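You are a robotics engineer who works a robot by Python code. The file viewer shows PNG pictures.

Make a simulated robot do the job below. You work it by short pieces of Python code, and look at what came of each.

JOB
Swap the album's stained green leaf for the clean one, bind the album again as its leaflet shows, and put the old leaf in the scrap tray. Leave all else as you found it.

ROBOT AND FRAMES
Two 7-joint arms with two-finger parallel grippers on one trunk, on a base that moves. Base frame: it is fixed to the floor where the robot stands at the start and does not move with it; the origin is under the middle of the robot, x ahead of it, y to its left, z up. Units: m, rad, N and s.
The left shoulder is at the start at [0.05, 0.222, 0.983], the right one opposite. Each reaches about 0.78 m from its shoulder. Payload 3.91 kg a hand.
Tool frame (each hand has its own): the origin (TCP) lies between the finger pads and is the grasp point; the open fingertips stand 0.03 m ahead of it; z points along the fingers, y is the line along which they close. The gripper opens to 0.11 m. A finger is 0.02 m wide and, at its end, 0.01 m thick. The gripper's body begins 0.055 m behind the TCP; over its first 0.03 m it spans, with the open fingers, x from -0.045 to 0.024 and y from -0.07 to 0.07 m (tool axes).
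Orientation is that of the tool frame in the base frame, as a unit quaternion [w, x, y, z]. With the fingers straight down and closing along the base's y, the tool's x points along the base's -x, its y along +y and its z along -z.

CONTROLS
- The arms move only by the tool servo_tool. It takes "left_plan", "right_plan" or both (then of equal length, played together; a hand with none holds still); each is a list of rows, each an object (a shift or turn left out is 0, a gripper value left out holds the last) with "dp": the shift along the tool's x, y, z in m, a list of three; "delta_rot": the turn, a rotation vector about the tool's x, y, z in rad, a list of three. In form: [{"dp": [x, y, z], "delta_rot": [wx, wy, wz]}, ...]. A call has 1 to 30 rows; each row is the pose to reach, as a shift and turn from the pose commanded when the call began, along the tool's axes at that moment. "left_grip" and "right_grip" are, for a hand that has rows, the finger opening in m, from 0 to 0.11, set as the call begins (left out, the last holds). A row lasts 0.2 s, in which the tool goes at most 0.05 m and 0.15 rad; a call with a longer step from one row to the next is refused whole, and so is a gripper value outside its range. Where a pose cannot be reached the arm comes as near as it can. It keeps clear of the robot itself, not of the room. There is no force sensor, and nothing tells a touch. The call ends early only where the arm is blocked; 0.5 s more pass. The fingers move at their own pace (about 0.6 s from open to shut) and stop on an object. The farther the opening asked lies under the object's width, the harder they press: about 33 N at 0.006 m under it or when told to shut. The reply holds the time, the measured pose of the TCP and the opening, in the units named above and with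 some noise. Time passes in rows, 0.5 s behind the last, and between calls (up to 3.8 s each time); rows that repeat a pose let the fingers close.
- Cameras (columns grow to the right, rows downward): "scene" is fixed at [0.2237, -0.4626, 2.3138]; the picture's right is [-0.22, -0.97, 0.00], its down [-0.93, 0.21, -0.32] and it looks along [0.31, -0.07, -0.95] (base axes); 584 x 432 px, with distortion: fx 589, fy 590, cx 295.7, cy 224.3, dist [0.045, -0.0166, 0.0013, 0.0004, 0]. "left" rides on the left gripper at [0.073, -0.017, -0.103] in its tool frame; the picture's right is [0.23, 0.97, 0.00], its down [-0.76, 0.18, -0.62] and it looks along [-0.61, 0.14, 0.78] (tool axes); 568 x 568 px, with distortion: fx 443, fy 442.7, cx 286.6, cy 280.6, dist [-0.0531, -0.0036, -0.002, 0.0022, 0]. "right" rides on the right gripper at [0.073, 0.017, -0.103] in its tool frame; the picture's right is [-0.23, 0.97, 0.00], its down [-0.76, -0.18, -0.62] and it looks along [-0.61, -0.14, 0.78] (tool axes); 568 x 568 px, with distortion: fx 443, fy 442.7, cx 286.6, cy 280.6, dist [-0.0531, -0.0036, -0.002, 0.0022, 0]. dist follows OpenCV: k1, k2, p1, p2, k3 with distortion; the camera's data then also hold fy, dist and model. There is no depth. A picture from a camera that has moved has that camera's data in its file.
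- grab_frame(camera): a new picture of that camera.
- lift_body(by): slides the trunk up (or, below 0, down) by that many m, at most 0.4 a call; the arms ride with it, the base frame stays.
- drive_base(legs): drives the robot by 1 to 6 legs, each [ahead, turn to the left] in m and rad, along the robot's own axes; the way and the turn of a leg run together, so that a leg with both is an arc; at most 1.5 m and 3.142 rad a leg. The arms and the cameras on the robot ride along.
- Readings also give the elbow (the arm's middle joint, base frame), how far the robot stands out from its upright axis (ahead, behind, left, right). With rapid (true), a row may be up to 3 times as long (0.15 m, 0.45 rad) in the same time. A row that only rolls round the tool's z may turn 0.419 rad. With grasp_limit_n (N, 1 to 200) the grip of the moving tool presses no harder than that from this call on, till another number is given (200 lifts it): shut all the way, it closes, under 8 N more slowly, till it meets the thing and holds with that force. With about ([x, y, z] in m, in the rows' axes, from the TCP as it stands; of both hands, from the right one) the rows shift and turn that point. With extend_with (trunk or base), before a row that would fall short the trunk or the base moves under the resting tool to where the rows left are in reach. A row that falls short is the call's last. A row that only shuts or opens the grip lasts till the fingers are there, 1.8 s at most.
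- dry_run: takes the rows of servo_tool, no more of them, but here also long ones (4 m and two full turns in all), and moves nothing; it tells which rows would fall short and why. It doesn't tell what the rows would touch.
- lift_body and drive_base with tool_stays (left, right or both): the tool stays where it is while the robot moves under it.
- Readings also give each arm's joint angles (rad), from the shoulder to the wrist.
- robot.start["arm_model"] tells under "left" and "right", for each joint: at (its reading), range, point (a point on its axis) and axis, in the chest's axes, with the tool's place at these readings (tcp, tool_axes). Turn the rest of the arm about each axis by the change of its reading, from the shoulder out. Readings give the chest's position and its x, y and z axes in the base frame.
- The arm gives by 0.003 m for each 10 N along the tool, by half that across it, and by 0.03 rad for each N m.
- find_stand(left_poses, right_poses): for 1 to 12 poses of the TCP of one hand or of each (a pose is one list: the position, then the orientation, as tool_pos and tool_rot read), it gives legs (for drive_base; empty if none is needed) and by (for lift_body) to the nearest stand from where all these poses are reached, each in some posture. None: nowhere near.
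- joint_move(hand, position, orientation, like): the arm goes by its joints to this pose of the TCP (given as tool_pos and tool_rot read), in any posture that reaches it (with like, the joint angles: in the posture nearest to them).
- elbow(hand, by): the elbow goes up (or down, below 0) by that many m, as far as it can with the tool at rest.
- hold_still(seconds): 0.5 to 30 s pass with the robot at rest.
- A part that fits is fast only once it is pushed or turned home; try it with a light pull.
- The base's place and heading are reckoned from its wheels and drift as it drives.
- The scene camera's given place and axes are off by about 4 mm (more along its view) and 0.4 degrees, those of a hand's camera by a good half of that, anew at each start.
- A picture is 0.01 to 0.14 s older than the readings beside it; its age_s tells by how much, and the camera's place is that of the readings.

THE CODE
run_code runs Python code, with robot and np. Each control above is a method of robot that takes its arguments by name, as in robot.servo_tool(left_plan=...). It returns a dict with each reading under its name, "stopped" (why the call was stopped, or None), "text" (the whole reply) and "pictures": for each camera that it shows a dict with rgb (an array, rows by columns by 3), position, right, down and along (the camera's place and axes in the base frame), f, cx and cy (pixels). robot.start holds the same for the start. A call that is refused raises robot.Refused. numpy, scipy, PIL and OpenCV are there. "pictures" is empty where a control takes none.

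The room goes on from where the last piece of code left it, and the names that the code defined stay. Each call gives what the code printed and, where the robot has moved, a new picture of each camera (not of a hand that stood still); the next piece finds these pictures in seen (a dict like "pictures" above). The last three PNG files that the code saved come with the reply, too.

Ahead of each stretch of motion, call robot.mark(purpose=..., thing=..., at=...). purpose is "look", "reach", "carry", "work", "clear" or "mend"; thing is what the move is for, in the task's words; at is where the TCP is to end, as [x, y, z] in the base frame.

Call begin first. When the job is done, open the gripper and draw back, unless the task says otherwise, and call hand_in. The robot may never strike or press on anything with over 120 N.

Request:
begin()

```text
The code runs in /workdir/runs/start0.
time: 0.0
left_tool_pos: [0.3409, -0.0136, 1.0731]
left_tool_rot: [0.0, -0.001, 1.0, 0.0]
left_opening: 0.11
left_joint angles: [2.073, 0.127, -1.215, 1.433, -1.084, 2.011, -1.634]
left_elbow: [0.3088, 0.2424, 1.1342]
right_tool_pos: [0.3423, -0.3942, 1.0322]
right_tool_rot: [0.0, 0.0, 1.0, 0.0]
right_opening: 0.1099
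right_joint angles: [0.014, 2.211, 0.283, 1.71, 2.255, -1.721, 0.283]
right_elbow: [0.066, -0.4568, 1.1648]
trunk travel left (down, up): [-0.225, 0.257]
robot x, y, heading: [0.0003, -0.0007, 0.004]
stands out: [0.388, 0.293, 0.307, 0.527]
chest position: [-0.0003, -0.0002, 0.9828]
chest axes: [[1.0, 0.0, 0.0], [0.0, 1.0, 0.0], [0.0, 0.0, 1.0]]
at 0 s; pictures: scene, right, left
```

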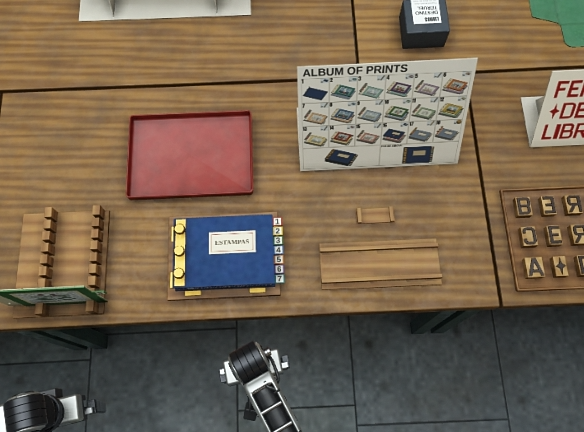

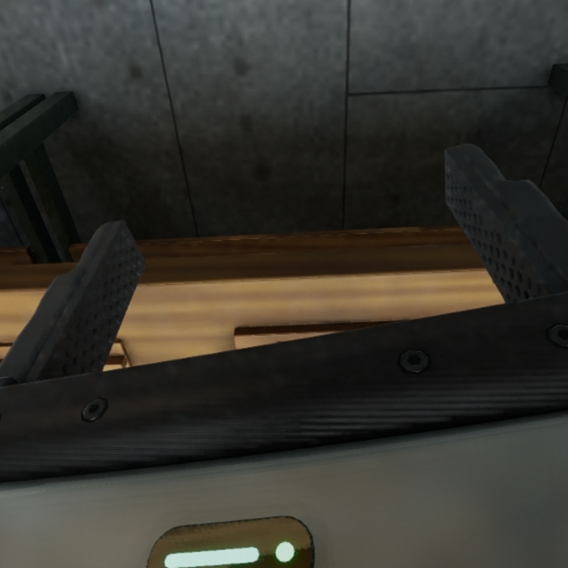

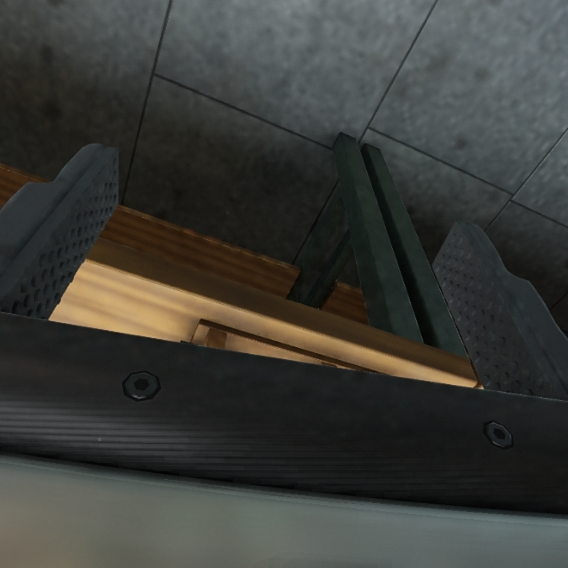

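```python
import numpy as np, cv2, json
from PIL import Image
s=robot.start
print({k:(v if k not in('pictures','text') else None) for k,v in s.items()})
p=s['pictures']['scene']
print({k:v for k,v in p.items() if k!='rgb'})
im=Image.fromarray(p['rgb'])
def crop(rgb,box,sc,name):
    i=Image.fromarray(rgb).crop(box); i=i.resize((i.width*sc,i.height*sc),Image.LANCZOS); i.save(name)
crop(p['rgb'],(285,50,485,180),6,'leaflet.png')
crop(p['rgb'],(150,195,310,315),7,'album.png')
crop(p['rgb'],(0,100,460,340),3,'all.png')
```

```text
{'stopped': None, 'text': None, 'time': 0.0, 'left_tool_pos': [0.3409, -0.0136, 1.0731], 'left_tool_rot': [0.0, -0.001, 1.0, 0.0], 'left_opening': 0.11, 'left_joint angles': [2.073, 0.127, -1.215, 1.433, -1.084, 2.011, -1.634], 'left_elbow': [0.3088, 0.2424, 1.1342], 'right_tool_pos': [0.3423, -0.3942, 1.0322], 'right_tool_rot': [0.0, 0.0, 1.0, 0.0], 'right_opening': 0.1099, 'right_joint angles': [0.014, 2.211, 0.283, 1.71, 2.255, -1.721, 0.283], 'right_elbow': [0.066, -0.4568, 1.1648], 'trunk travel left (down, up)': [-0.225, 0.257], 'robot x, y, heading': [0.0003, -0.0007, 0.004], 'stands out': [0.388, 0.293, 0.307, 0.527], 'chest position': [-0.0003, -0.0002, 0.9828], 'chest axes': [[1.0, 0.0, 0.0], [0.0, 1.0, 0.0], [0.0, 0.0, 1.0]], 'pictures': None, 'arm_model': {'left': {'at': [2.07363, 0.12706, -1.21475, 1.43222, -1.0842, 2.00992, -1.63345], 'range': [[-1.15192, 2.96706], [-0.40143, 2.56563], [-2.56563, 2.56563], [0.03491, 2.51327], [-2.86234, 2.86234], [-2.00713, 2.00713], [-3.00197, 3.00197]], 'point': [[0.05, 0.1578, 0.0], [0.05, 0.2222, 0.0], [0.1276, 0.2336, 0.0427], [0.3074, 0.2414, 0.1495], [0.33, 0.1632, 0.1972], [0.3412, -0.0137, 0.2804], [0.3412, -0.0137, 0.2254]], 'axis': [[0.0, -1.0, 0.0], [-0.4818, 0.0, 0.8763], [-0.8692, -0.1267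, -0.478], [0.4903, -0.3458, -0.8], [-0.0569, 0.9033, -0.4253], [0.998, 0.0628, 0.0], [0.0, 0.0001, 1.0]], 'slides': [False, False, False, False, False, False, False], 'tcp': [0.3412, -0.0137, 0.0904], 'tool_axes': [[-1.0, -0.0002, 0.0], [-0.0002, 1.0, -0.0001], [0.0, -0.0001, -1.0]]}, 'right': {'at': [0.01326, 2.21168, 0.28205, 1.71042, 2.25514, -1.72159, 0.28344], 'range': [[-1.15192, 2.96706], [-0.40143, 2.56563], [-2.56563, 2.56563], [0.03491, 2.51327], [-2.86234, 2.86234], [-2.00713, 2.00713], [-3.00197, 3.00197]], 'point': [[0.05, -0.1578, 0.0], [0.05, -0.2222, 0.0], [0.0493, -0.2938, 0.0534], [0.0668, -0.4575, 0.1826], [0.1568, -0.4474, 0.209], [0.3427, -0.3933, 0.2384], [0.3427, -0.3932, 0.1834]], 'axis': [[0.0, -1.0, 0.0], [-0.9999, 0.0, -0.0132], [-0.0079, -0.8016, 0.5978], [-0.2885, 0.5743, 0.7661], [0.9492, 0.2764, 0.1503], [0.2796, -0.9601, -0.0002], [0.0, 0.0002, -1.0]], 'slides': [False, False, False, False, False, False, False], 'tcp': [0.3427, -0.3932, 0.0484], 'tool_axes': [[-1.0, 0.0, 0.0], [0.0, 1.0, 0.0002], [0.0, 0.0002, -1.0]]}}}
{'position': array([ 0.2237, -0.4626,  2.3138]), 'right': array([-0.2221, -0.975 ,  0.    ]), 'down': array([-0.9252,  0.2108, -0.3156]), 'along': array([ 0.3077, -0.0701, -0.9489]), 'f': 589.0, 'cx': 295.7, 'cy': 224.3, 'fy': 590.0, 'dist': array([ 0.045 , -0.0166,  0.0013,  0.0004,  0.    ]), 'model': 'radial', 'age_s': 0.046}
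at 0 s; pictures: leaflet.png, album.png, all.png
```

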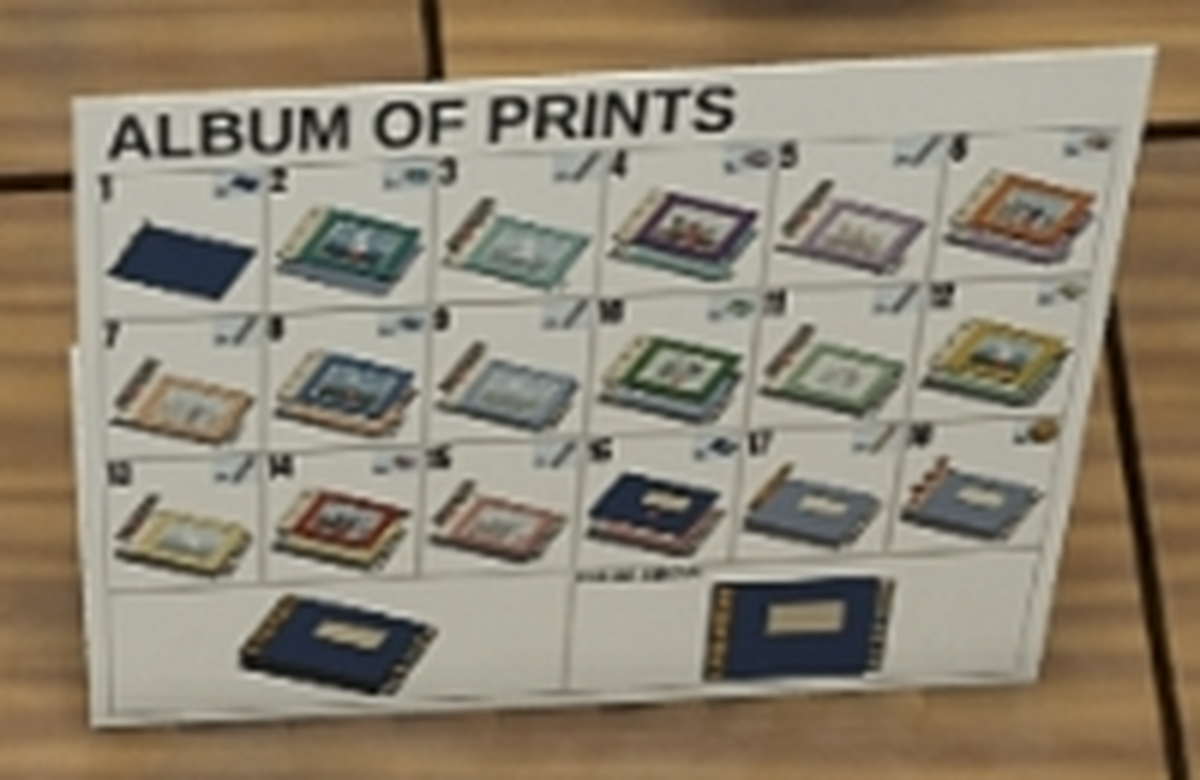

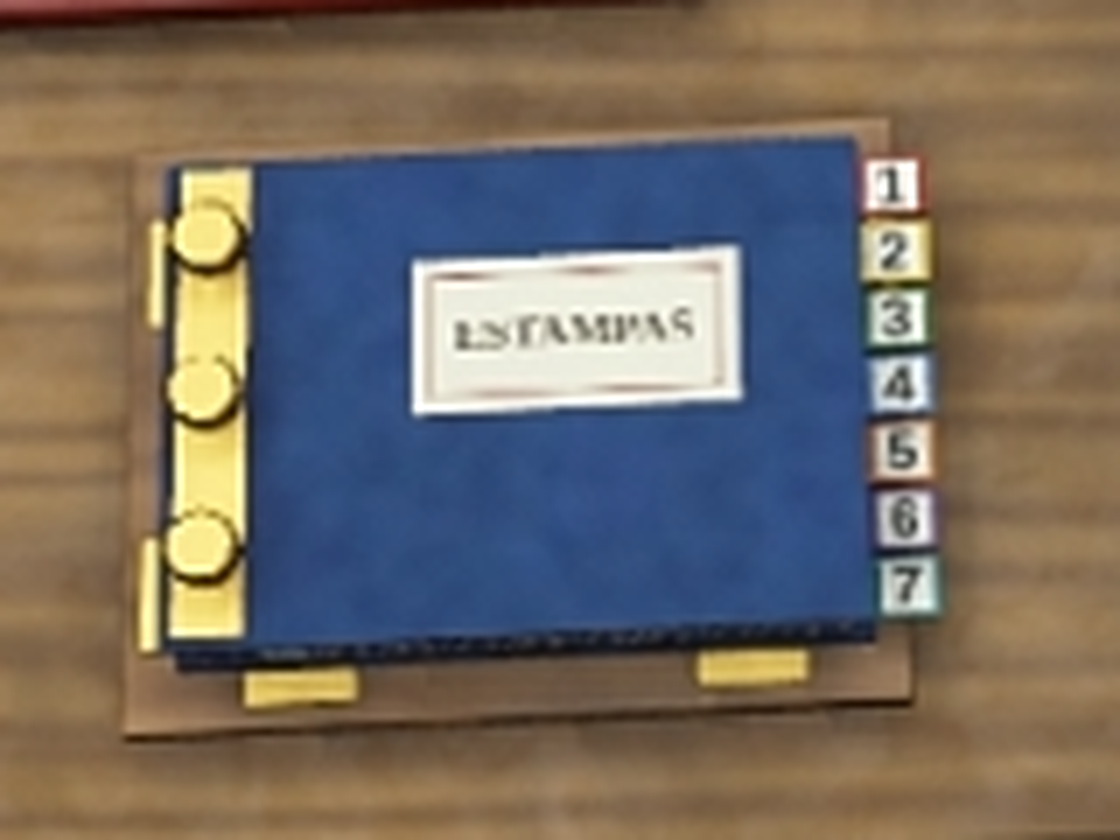

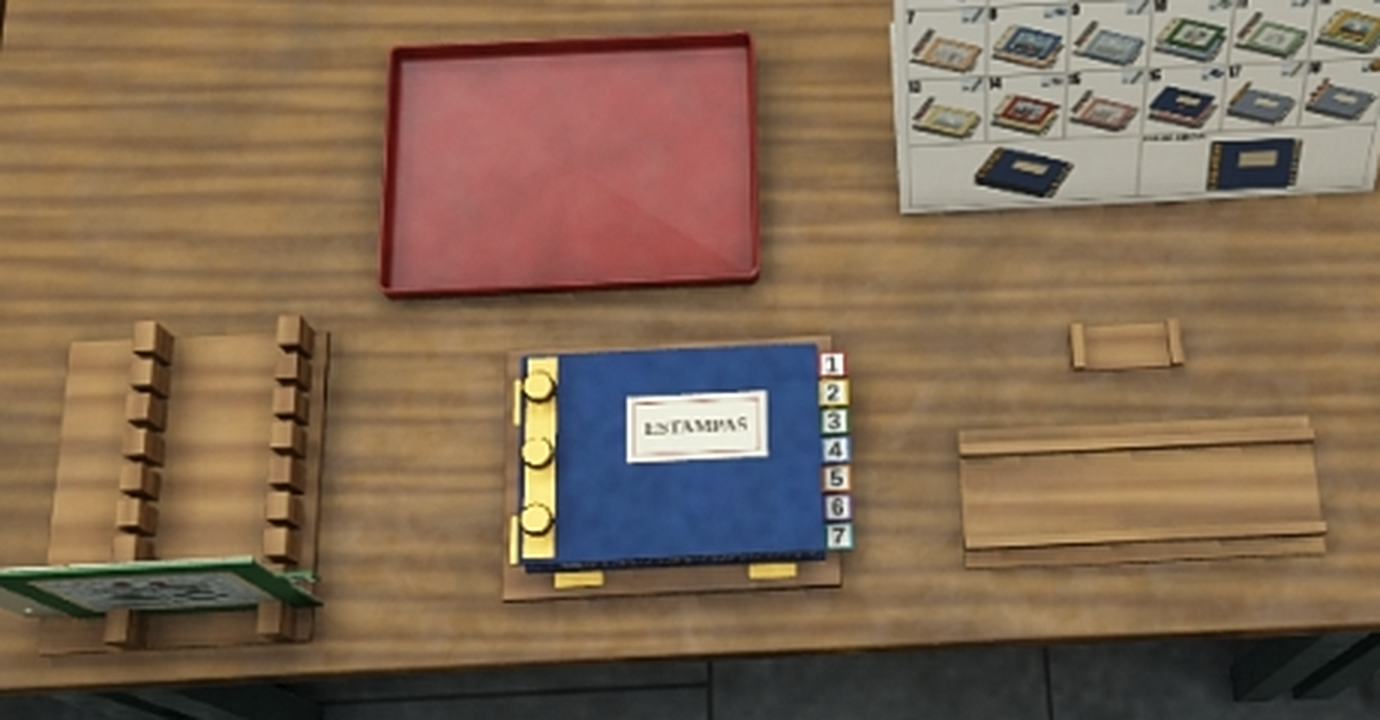

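```python
from scipy.spatial.transform import Rotation as Rot
def grab(cam,n=1):
    ps=[robot.grab_frame(camera=cam)['pictures'][cam] for _ in range(n)]
    p=dict(ps[-1]); p['rgb']=np.mean([q['rgb'].astype(float) for q in ps],0).round().astype(np.uint8); return p
def KD(p):
    K=np.array([[p['f'],0,p['cx']],[0,p.get('fy',p['f']),p['cy']],[0,0,1.]]); return K,np.array(p['dist'],float)
def Rc(p):
    R=np.array([p['right'],p['down'],p['along']],float).T
    u,_,vt=np.linalg.svd(R); return u@vt
def ray(p,uv):
    K,D=KD(p); x=cv2.undistortPointsIter(np.array([[uv]],float),K,D,None,None,(3,50,1e-9))[0,0]
    d=Rc(p)@np.array([x[0],x[1],1.]); return np.array(p['position'],float),d/np.linalg.norm(d)
def onz(p,uv,z):
    o,d=ray(p,uv); return o+d*(z-o[2])/d[2]
def proj(p,X):
    K,D=KD(p); X=np.atleast_2d(np.array(X,float)); Xc=(X-np.array(p['position']))@Rc(p)
    return cv2.projectPoints(Xc,np.zeros(3),np.zeros(3),K,D)[0][:,0]
def tri(obs):
    A=np.zeros((3,3));b=np.zeros(3)
    for p,uv in obs:
        o,d=ray(p,uv); M=np.eye(3)-np.outer(d,d); A+=M;b+=M@o
    X=np.linalg.solve(A,b); return X,[np.round(proj(p,X)[0]-uv,1) for p,uv in obs]
def crop(p,box,sc,name,grid=10,gam=1.0):
    rgb=p['rgb'] if isinstance(p,dict) else p
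    x0,y0,x1,y1=box
    a=rgb[max(y0,0):y1,max(x0,0):x1]; x0=max(x0,0);y0=max(y0,0)
    a=(255*(a/255.)**gam).astype(np.uint8)
    a=cv2.resize(a,None,fx=sc,fy=sc,interpolation=cv2.INTER_CUBIC)
    if grid:
        for x in range((x0//grid+1)*grid,x1,grid):
            X=int((x-x0+.5)*sc); cv2.line(a,(X,0),(X,8),(255,255,0),1)
            if (x//grid)%2==0: cv2.putText(a,str(x),(X-12,20),0,0.4,(255,255,0),1)
        for y in range((y0//grid+1)*grid,y1,grid):
            Y=int((y-y0+.5)*sc); cv2.line(a,(0,Y),(8,Y),(255,255,0),1)
            if (y//grid)%2==0: cv2.putText(a,str(y),(10,Y+4),0,0.4,(255,255,0),1)
    Image.fromarray(a).save(name)
S0=grab('scene',12); R0=grab('right',4); L0=grab('left',4)
crop(S0,(290,55,485,175),7,'leaflet.png',grid=0)
crop(S0,(0,195,130,330),8,'rack.png')
crop(S0,(305,195,455,305),8,'hold.png')
print({k:v for k,v in R0.items() if k!='rgb'})
```

```text
{'position': array([ 0.2688, -0.3763,  1.1354]), 'right': array([2.274e-01, 9.737e-01, 4.000e-04]), 'down': array([ 0.761 , -0.178 ,  0.6238]), 'along': array([ 0.6075, -0.1416, -0.7816]), 'f': 443.0, 'cx': 286.6, 'cy': 280.6, 'fy': 442.7, 'dist': array([-0.0531, -0.0036, -0.002 ,  0.0022,  0.    ]), 'model': 'radial', 'age_s': 0.05}
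at 0 s; pictures: leaflet.png, rack.png, hold.png
```

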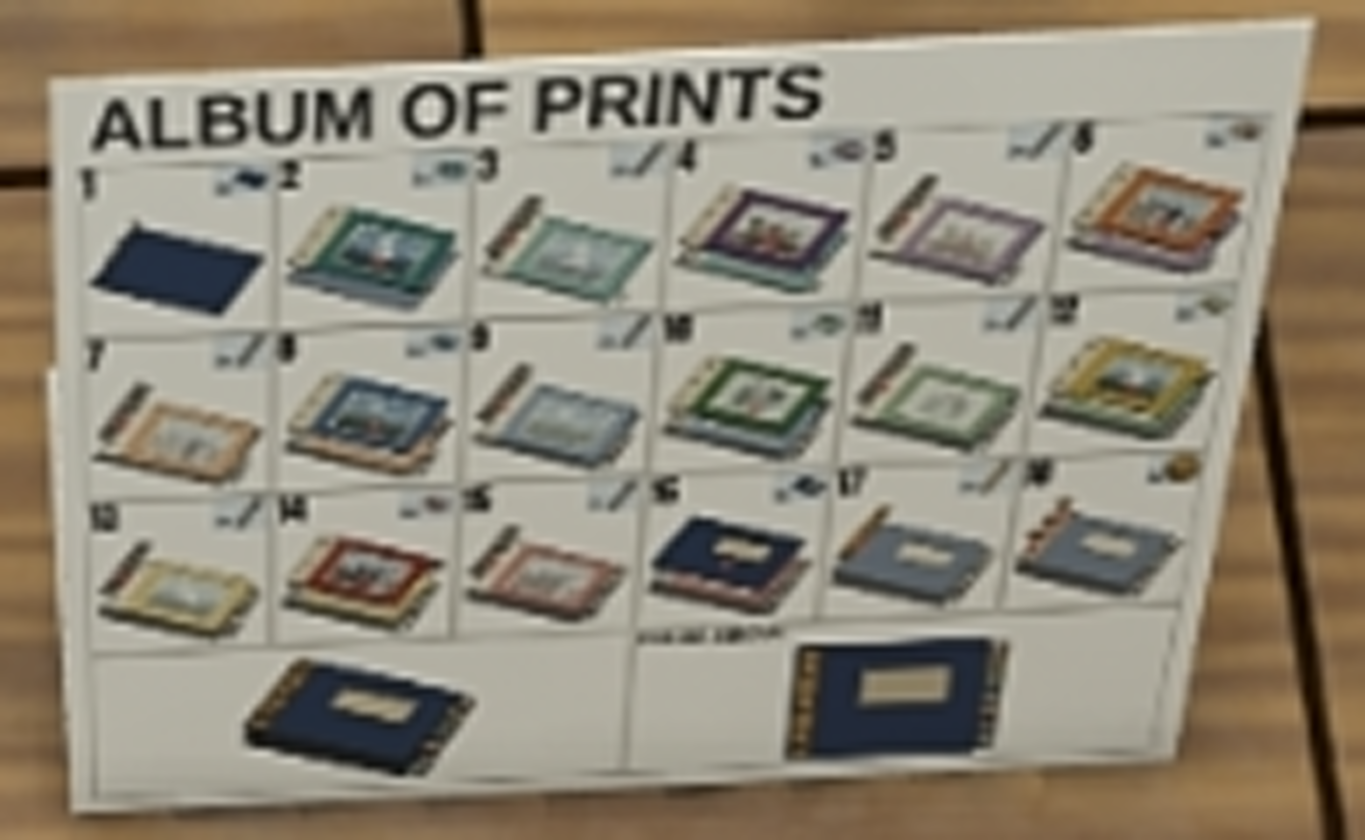

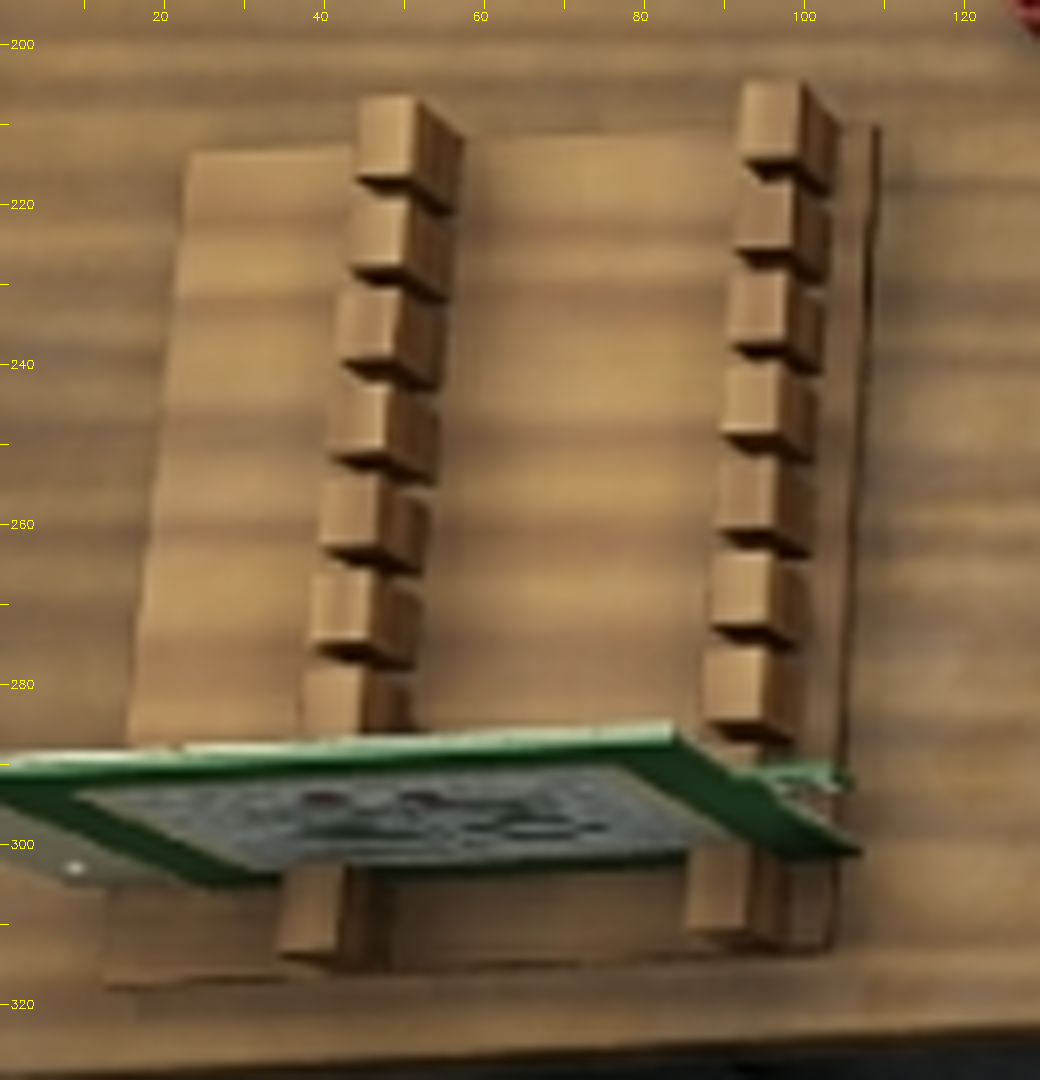

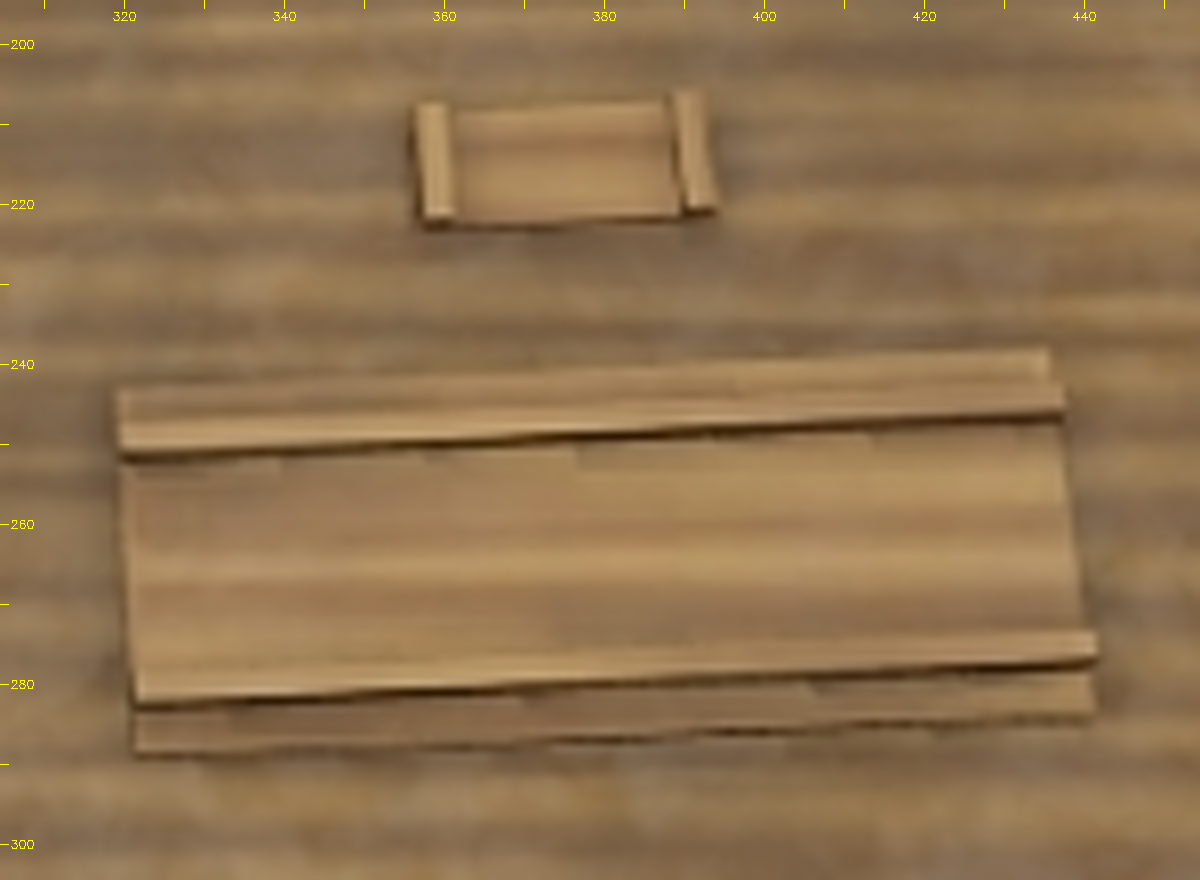

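```python
crop(R0,(0,220,440,400),3,'r.png',grid=10)
crop(L0,(40,220,500,420),3,'l.png',grid=10)
crop(S0,(155,200,300,310),8,'album.png')
```

```text
at 0 s; pictures: r.png, l.png, album.png
```

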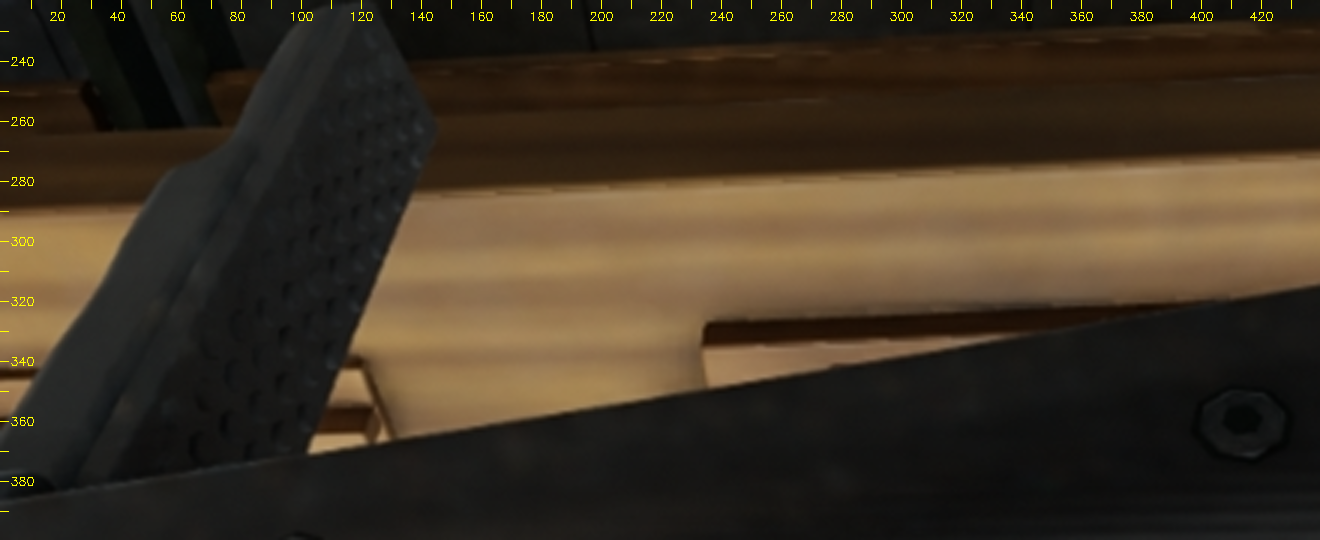

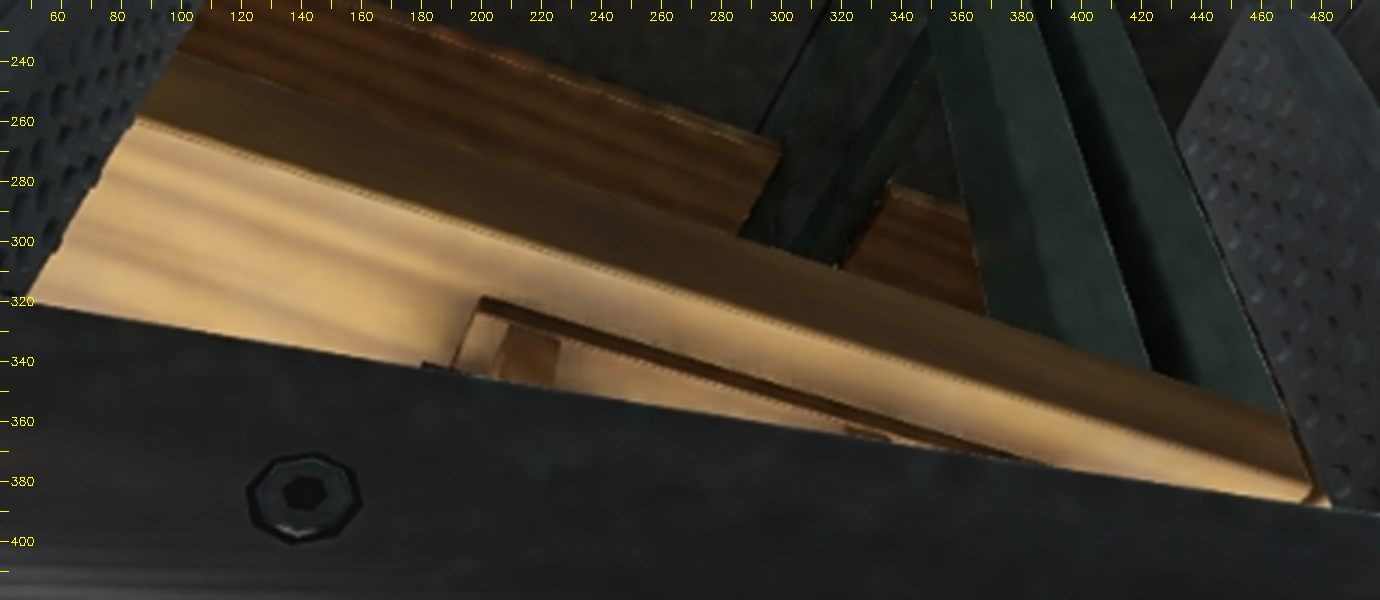

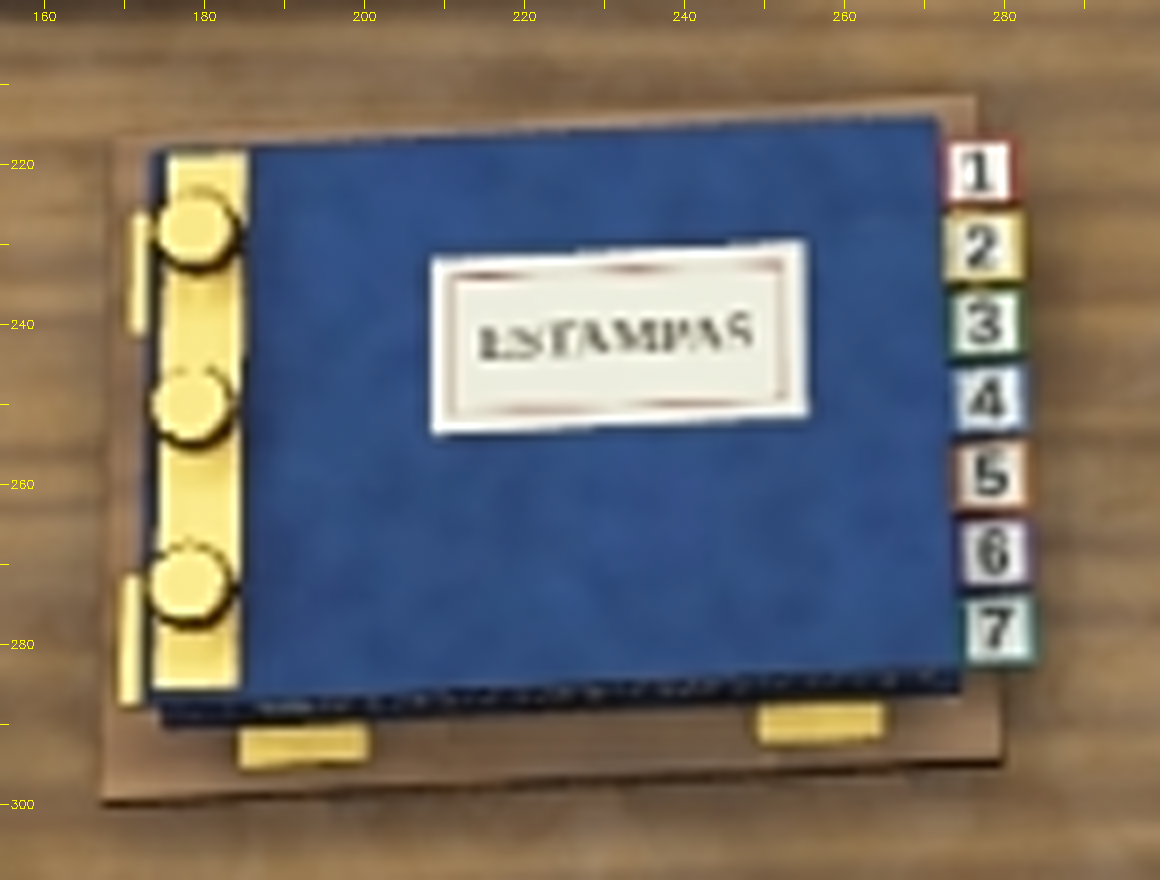

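```python
print(tri([(S0,(279.5,295.5)),(R0,(235,327))]))
print(tri([(S0,(279.5,294.5)),(R0,(234,335))]))
print(tri([(S0,(321.3,289)),(R0,(120,339))]))
print(tri([(S0,(103.5,314)),(L0,(200,319))]))
```

```text
(array([ 0.52394517, -0.48588028,  0.85697885]), [array([-1.4, -0.4]), array([-3.9, -0.9])])
(array([ 0.52454765, -0.48618936,  0.86612289]), [array([-1.4, -0.4]), array([-4.1, -0.9])])
(array([ 0.51731723, -0.59342865,  0.85460962]), [array([-0.8, -0.5]), array([-2.5, -1.1])])
(array([ 0.57672865, -0.05129463,  0.85857344]), [array([-2.2, -0.5]), array([-4.2, -3.5])])
at 0 s; pictures: none, as the robot has not moved
```

```python
np.set_printoptions(precision=4,suppress=True,linewidth=160)
zt=0.856
pts={'base NL':((167.3,299.5),zt+.008),'base NR':((279.5,294.5),zt+.008),'base FR':((276.3,211.5),zt+.008),'base FL':((168.5,216.5),zt+.008),
'cover FL':((173,218.3),zt+.05),'cover FR':((271.5,214),zt+.05),'cover NR':((274,282.5),zt+.05),'cover NL':((172,286.5),zt+.05),
'k1':((179,228),zt+.07),'k2':((178.2,250),zt+.07),'k3':((178,272.3),zt+.07),
'tab1':((277,221),zt+.04),'tab7':((279,278),zt+.015),
'rack NR':((103.5,313.5),zt+.008),'rack NL':((12.5,317.5),zt+.008),'rack FL':((23,213.7),zt+.008),'rack FR':((108.5,210),zt+.008),
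'rest NL':((321.3,288.7),zt+.004),'rest NR':((441.3,284),zt+.004),'rest FR':((435.5,238),zt+.004),'rest FL':((319,243),zt+.004),
'small NL':((357,222.5),zt),'small NR':((394,221),zt),'small FR':((392,206),zt),
'tray NL':((127,198.5),zt+.02),'tray NR':((253,193),zt+.02),'tray FR':((252,111),zt+.02),'tray FL':((130,115.5),zt+.02),
'leaflet BL':((300.3,171),zt),'leaflet BR':((458,163.5),zt),'edge L':((0,331),zt),'edge R':((500,307),zt)}
for k,(uv,z) in pts.items(): print(k,onz(S0,uv,z))
```

```text
base NL [ 0.5733 -0.2154  0.864 ]
base NR [ 0.5233 -0.4894  0.864 ]
base FR [ 0.7394 -0.5281  0.864 ]
base FL [ 0.7882 -0.2519  0.864 ]
cover FL [ 0.7646 -0.2683  0.906 ]
cover FR [ 0.7206 -0.5129  0.906 ]
cover NR [ 0.5465 -0.4819  0.906 ]
cover NL [ 0.5921 -0.2385  0.906 ]
k1 [ 0.7286 -0.2815  0.926 ]
k2 [ 0.6732 -0.2705  0.926 ]
k3 [ 0.6181 -0.2612  0.926 ]
tab1 [ 0.7026 -0.523   0.896 ]
tab7 [ 0.5629 -0.497   0.871 ]
rack NR [ 0.5742 -0.0581  0.864 ]
rack NL [0.6145 0.1575 0.864 ]
rack FL [0.8792 0.1121 0.864 ]
rack FR [ 0.8406 -0.103   0.864 ]
rest NL [ 0.5152 -0.5948  0.86  ]
rest NR [ 0.4606 -0.891   0.86  ]
rest FR [ 0.5791 -0.9126  0.86  ]
rest FL [ 0.6325 -0.6172  0.86  ]
small NL [ 0.6657 -0.7274  0.856 ]
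small NR [ 0.6483 -0.8224  0.856 ]
small FR [ 0.6896 -0.8287  0.856 ]
tray NL [ 0.8565 -0.1565  0.876 ]
tray NR [ 0.7989 -0.479   0.876 ]
tray FR [ 1.0356 -0.5245  0.876 ]
tray FL [ 1.0952 -0.1973  0.876 ]
leaflet BL [ 0.8407 -0.6158  0.856 ]
leaflet BR [ 0.7674 -1.0343  0.856 ]
edge L [0.5904 0.1924 0.856 ]
edge R [ 0.3742 -1.0158  0.856 ]
at 0 s; pictures: none, as the robot has not moved
```

```python
crop(S0,(200,325,320,432),8,'grip.png',gam=0.7)
crop(S0,(0,370,120,432),8,'grip2.png',gam=0.7)
AM=robot.start['arm_model']
def fk(hand,q,full=False):
    m=AM[hand]; R=np.eye(3); t=np.zeros(3); P=[];A=[]
    for i in range(7):
        a=np.array(m['axis'][i]);a=a/np.linalg.norm(a); p=np.array(m['point'][i])
        P.append(R@p+t);A.append(R@a)
        Ri=Rot.from_rotvec(a*(q[i]-m['at'][i])).as_matrix()
        t=R@(p-Ri@p)+t; R=R@Ri
    pos=R@np.array(m['tcp'])+t; Rt=R@np.array(m['tool_axes']).T
    return (pos,Rt,np.array(P),np.array(A)) if full else (pos,Rt)
for h in('left','right'):
    print(h,fk(h,np.zeros(7),True))
a=np.arctan2(*( (onz(S0,(276.3,211.5),.864)-onz(S0,(279.5,294.5),.864))[1::-1])); print(np.degrees(a))
d=onz(S0,(167.3,299.5),.864)-onz(S0,(279.5,294.5),.864); print(np.degrees(np.arctan2(d[1],d[0]))-90)
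d=onz(S0,(0,331),zt)-onz(S0,(500,307),zt); print(np.degrees(np.arctan2(d[1],d[0]))-90)
```

```text
left (array([ 0.05  ,  0.2222, -0.7756]), array([[-1.    , -0.0001, -0.0002],
       [-0.0001,  1.    , -0.    ],
       [ 0.0002, -0.    , -1.    ]]), array([[ 0.05  ,  0.1578,  0.    ],
       [ 0.05  ,  0.2222,  0.    ],
       [ 0.05  ,  0.2223, -0.0893],
       [ 0.07  ,  0.2223, -0.2976],
       [ 0.05  ,  0.2223, -0.3898],
       [ 0.05  ,  0.2222, -0.5856],
       [ 0.05  ,  0.2222, -0.6406]]), array([[ 0.    , -1.    ,  0.    ],
       [ 1.    ,  0.    , -0.0001],
       [ 0.    ,  0.    ,  1.    ],
       [ 0.0001, -1.    ,  0.0001],
       [ 0.0002,  0.0001,  1.    ],
       [ 0.0001, -1.    ,  0.    ],
       [ 0.0002,  0.    ,  1.    ]]))
right (array([ 0.0499, -0.2222, -0.7757]), array([[-1.    ,  0.0001, -0.    ],
       [ 0.0001,  1.    , -0.0001],
       [ 0.    , -0.0001, -1.    ]]), array([[ 0.05  , -0.1578,  0.    ],
       [ 0.05  , -0.2222,  0.    ],
       [ 0.05  , -0.2222, -0.0893],
       [ 0.07  , -0.2221, -0.2976],
       [ 0.05  , -0.2222, -0.3898],
       [ 0.0499, -0.2222, -0.5857],
       [ 0.0499, -0.2222, -0.6407]]), array([[ 0.    , -1.    ,  0.    ],
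       [-1.    ,  0.    ,  0.0001],
       [-0.0001,  0.0001, -1.    ],
       [-0.    , -1.    ,  0.    ],
       [-0.    , -0.0001, -1.    ],
       [-0.0001, -1.    ,  0.0001],
       [-0.    , -0.0001, -1.    ]]))
-10.145716654981953
-10.341369769325453
-10.147225166407793
at 0 s; pictures: grip.png, grip2.png
```

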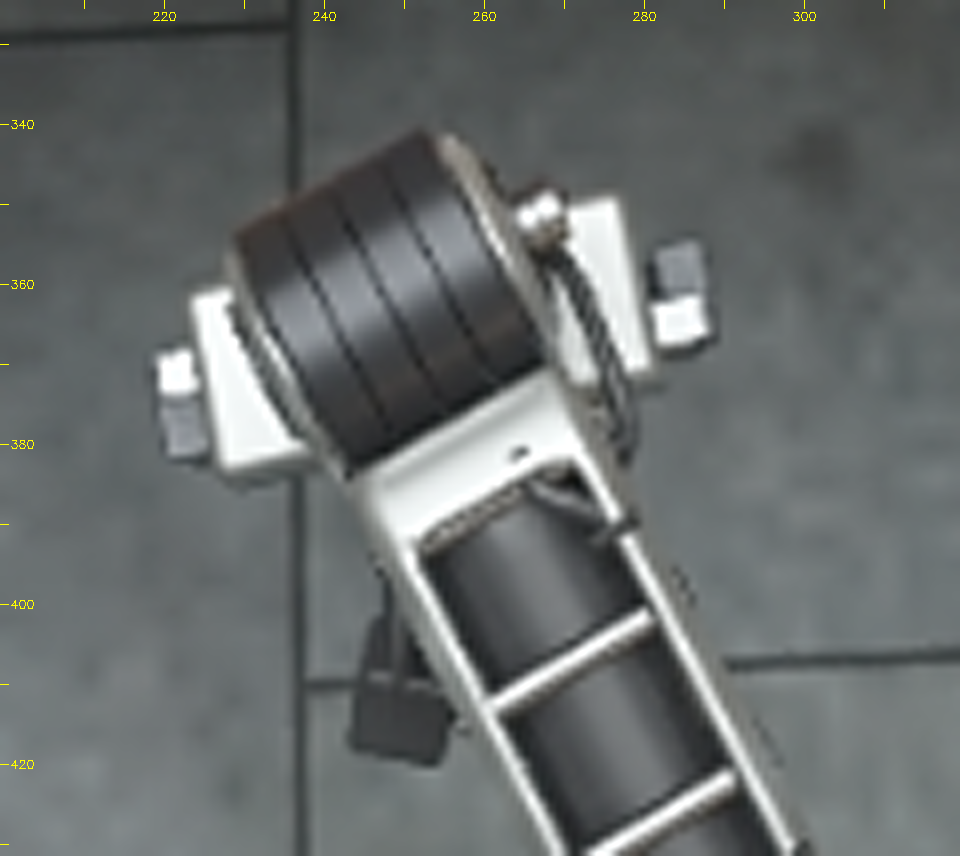

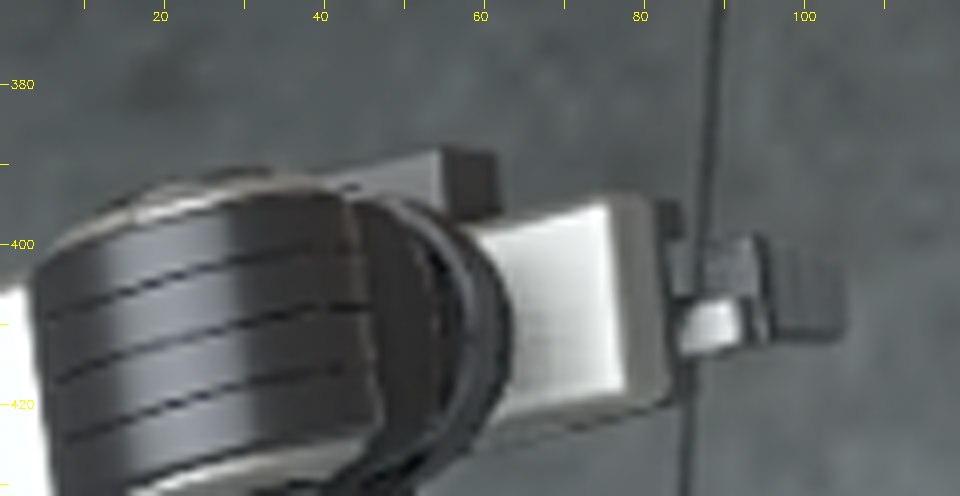

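```python
ANG=np.radians(-10.2)
RT=Rot.from_euler('z',ANG).as_matrix()   # table axes -> base frame
def W(p): return RT@np.array(p,float)
def Tb(p): return RT.T@np.array(p,float)
def ori(z,y=None,x=None):
    z=np.array(z,float);z/=np.linalg.norm(z)
    if y is not None:
        y=np.array(y,float);y=y-z*(y@z);y/=np.linalg.norm(y);x=np.cross(y,z)
    else:
        x=np.array(x,float);x=x-z*(x@z);x/=np.linalg.norm(x);y=np.cross(z,x)
    return np.array([x,y,z]).T
LIM=np.array(AM['left']['range'])
def ik_all(hand,pos,R,n=72):
    # chest-frame analytic-ish: sweep by numeric solves
    out=[]
    rng=np.random.default_rng(0)
    for k in range(n):
        q=rng.uniform(LIM[:,0]*.8,LIM[:,1]*.8)
        q,e=ik(hand,pos,R,q)
        if e<1e-3: out.append(q)
    return out
_ax={h:np.array([np.array(a)/np.linalg.norm(a) for a in AM[h]['axis']]) for h in AM}
_pt={h:np.array(AM[h]['point']) for h in AM}
def rodr(a,t):
    K=np.array([[0,-a[2],a[1]],[a[2],0,-a[0]],[-a[1],a[0],0]]);return np.eye(3)+np.sin(t)*K+(1-np.cos(t))*K@K
def fk(hand,q,full=False):
    m=AM[hand]; R=np.eye(3); t=np.zeros(3); P=[];A=[]
    for i in range(7):
        a=_ax[hand][i]; p=_pt[hand][i]
        P.append(R@p+t);A.append(R@a)
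        Ri=rodr(a,q[i]-m['at'][i])
        t=R@(p-Ri@p)+t; R=R@Ri
    pos=R@np.array(m['tcp'])+t; Rt=R@np.array(m['tool_axes']).T
    return (pos,Rt,np.array(P),np.array(A)) if full else (pos,Rt)
def ik(hand,pos,R,q,it=60):
    q=np.array(q,float)
    for _ in range(it):
        p,Rt,P,A=fk(hand,q,True)
        e=np.r_[pos-p,0.3*cv2.Rodrigues(R@Rt.T)[0].ravel()]
        if np.linalg.norm(e)<2e-4: break
        J=np.vstack([np.cross(A,p-P).T,0.3*A.T])
        dq=J.T@np.linalg.solve(J@J.T+1e-4*np.eye(6),e)
        lock=((q<=LIM[:,0]+1e-6)&(dq<0))|((q>=LIM[:,1]-1e-6)&(dq>0))
        if lock.any():
            J[:,lock]=0; dq=J.T@np.linalg.solve(J@J.T+1e-4*np.eye(6),e)
        dq*=min(1,0.5/max(abs(dq).max(),1e-9))
        q=np.clip(q+dq,LIM[:,0],LIM[:,1])
    return q,np.linalg.norm(e)
def margin(q): return np.minimum(q-LIM[:,0],LIM[:,1]-q).min()
dn=ori([0,0,-1],[0,1,0])
t=np.radians(20)
tests=[('right','k1',(0.767,-0.146,0.94),dn),('right','k3',(0.655,-0.146,0.94),dn),('right','dish',(0.806,-0.645,0.89),dn),('right','rest',(0.67,-0.7,0.9),dn),
('left','k1',(0.767,-0.146,0.94),dn),('left','rack',(0.62,0.16,1.04),ori([0,0,-1],[1,0,0])),('left','rackfar',(0.78,0.16,1.04),ori([0,0,-1],[1,0,0])),
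('right','tab',(0.77,-0.40,0.90),ori([0,np.cos(t),-np.sin(t)],[0,0,1])),('right','tab-',(0.77,-0.40,0.90),ori([0,np.cos(t),-np.sin(t)],[0,0,-1])),
('right','racktab',(0.61,0.03,0.98),ori([0,1,0],[1,0,0])),('right','racktab far',(0.75,0.03,1.0),ori([0,1,0],[1,0,0])),
('right','traytab',(1.0,-0.31,0.89),ori([0,np.cos(t),-np.sin(t)],[0,0,1])),
('left','near',(0.61,-0.2,0.90),ori([1,0,0],[0,0,1])),('right','near',(0.61,-0.3,0.90),ori([1,0,0],[0,0,1]))]
for st in [(0.15,-0.2,1.13),(0.2,-0.2,1.13)]:
    print(st)
    for h,n,p,R in tests:
        sol=ik_all(h,np.array(p)-st,R,16)
        if sol:
            b=max(sol,key=margin); print(h,n,len(sol),round(margin(b),2),b.round(2),(fk(h,b,True)[2][3]+st).round(2))
        else: print(h,n,'none')
```

```text
(0.15, -0.2, 1.13)
right k1 none
right k3 5 0.35 [ 1.5  -0.05 -1.45  1.01 -1.7   1.64 -2.09] [ 0.5  -0.39  1.11]
right dish none
right rest 11 0.55 [ 1.54  0.96 -1.69  0.88  1.65 -1.45 -0.09] [ 0.39 -0.65  1.12]
left k1 none
left rack 9 0.3 [-0.73  2.27  0.64  1.51  2.09 -1.4  -1.22] [0.35 0.24 1.27]
left rackfar none
right tab none
right tab- none
right racktab 10 0.42 [ 1.39  0.01 -1.84  1.18  0.61  0.49 -2.31] [ 0.49 -0.41  1.07]
right racktab far none
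right traytab none
left near 8 0.34 [ 0.93  0.27 -1.75  1.83 -0.68 -1.67  0.14] [0.43 0.08 0.95]
right near 7 0.47 [-0.13  0.11 -0.53  2.04  2.06  0.62 -0.54] [ 0.18 -0.45  0.83]
(0.2, -0.2, 1.13)
right k1 5 0.03 [ 1.55 -0.37 -1.44  0.25 -1.71  1.59 -2.52] [ 0.52 -0.3   1.13]
right k3 5 0.35 [ 1.49  0.04 -1.45  1.3  -1.68  1.66 -1.88] [ 0.55 -0.41  1.11]
right dish none
right rest 11 0.46 [ 1.77  0.06  2.02  1.21 -1.94 -1.23 -1.15] [ 0.54 -0.46  1.18]
left k1 4 0.33 [ 1.47  0.12 -1.35  0.91 -1.78  1.67 -2.38] [0.55 0.04 1.1 ]
left rack 8 0.47 [-0.68  2.06  0.75  1.75 -1.2   1.52  2.06] [0.36 0.28 1.24]
left rackfar 10 0.31 [ 2.   -0.05  2.25  0.78 -2.34 -1.47 -2.11] [0.53 0.02 1.24]
right tab 8 0.45 [ 1.02  0.51 -0.77  0.65  2.12 -1.56 -0.09] [ 0.48 -0.56  1.  ]
right tab- 9 0.6 [ 1.3   0.6  -1.67  0.65 -0.25  1.41 -0.3 ] [ 0.5  -0.57  1.06]
right racktab 10 0.48 [ 1.39  0.08 -1.84  1.42 -2.26 -0.35  0.51] [ 0.54 -0.43  1.07]
right racktab far 9 0.15 [ 1.39 -0.25 -1.88  0.46  0.39  0.88 -1.92] [ 0.53 -0.33  1.07]
right traytab none
left near 5 0.18 [-0.31 -0.22 -0.66  1.95 -1.55 -0.56 -0.45] [ 0.18 -0.05  0.85]
right near 6 0.35 [-0.28  0.14 -0.57  2.16  1.93  0.63 -0.48] [ 0.18 -0.45  0.84]
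at 0 s; pictures: none, as the robot has not moved
```

```python
crop(S0,(0,300,584,432),2,'under.png',gam=0.6,grid=20)
crop(L0,(0,0,568,400),2,'l.png',gam=0.6,grid=20)
crop(R0,(0,0,568,400),2,'r.png',gam=0.6,grid=20)
for uv in [(107,347),(412,332),(437,330)]: print(Tb(onz(S0,uv,0)))
for uv in [(340,133),(370,143),(298,268)]: print('L',Tb(onz(L0,uv,0)),Tb(onz(L0,uv,0.3)),Tb(onz(L0,uv,0.6)))
for uv in [(75,92),(553,66),(300,234)]: print('R',Tb(onz(R0,uv,0)),Tb(onz(R0,uv,0.3)),Tb(onz(R0,uv,0.6)))
```

```text
[0.6083 0.2975 0.    ]
[ 0.61   -0.8826  0.    ]
[ 0.6136 -0.9803  0.    ]
L [0.6064 0.3167 0.    ] [0.5205 0.2401 0.3   ] [0.4345 0.1635 0.6   ]
L [0.5985 0.4047 0.    ] [0.5146 0.3057 0.3   ] [0.4306 0.2066 0.6   ]
L [1.0653 0.3992 0.    ] [0.8622 0.3016 0.3   ] [0.6591 0.2039 0.6   ]
R [ 0.609  -0.8658  0.    ] [ 0.5356 -0.7223  0.3   ] [ 0.4622 -0.5788  0.6   ]
R [0.6073 0.3074 0.    ] [0.5343 0.1409 0.3   ] [ 0.4614 -0.0256  0.6   ]
R [ 1.0581 -0.3192  0.    ] [ 0.866  -0.3201  0.3   ] [ 0.674  -0.3211  0.6   ]
at 0 s; pictures: under.png, l.png, r.png
```

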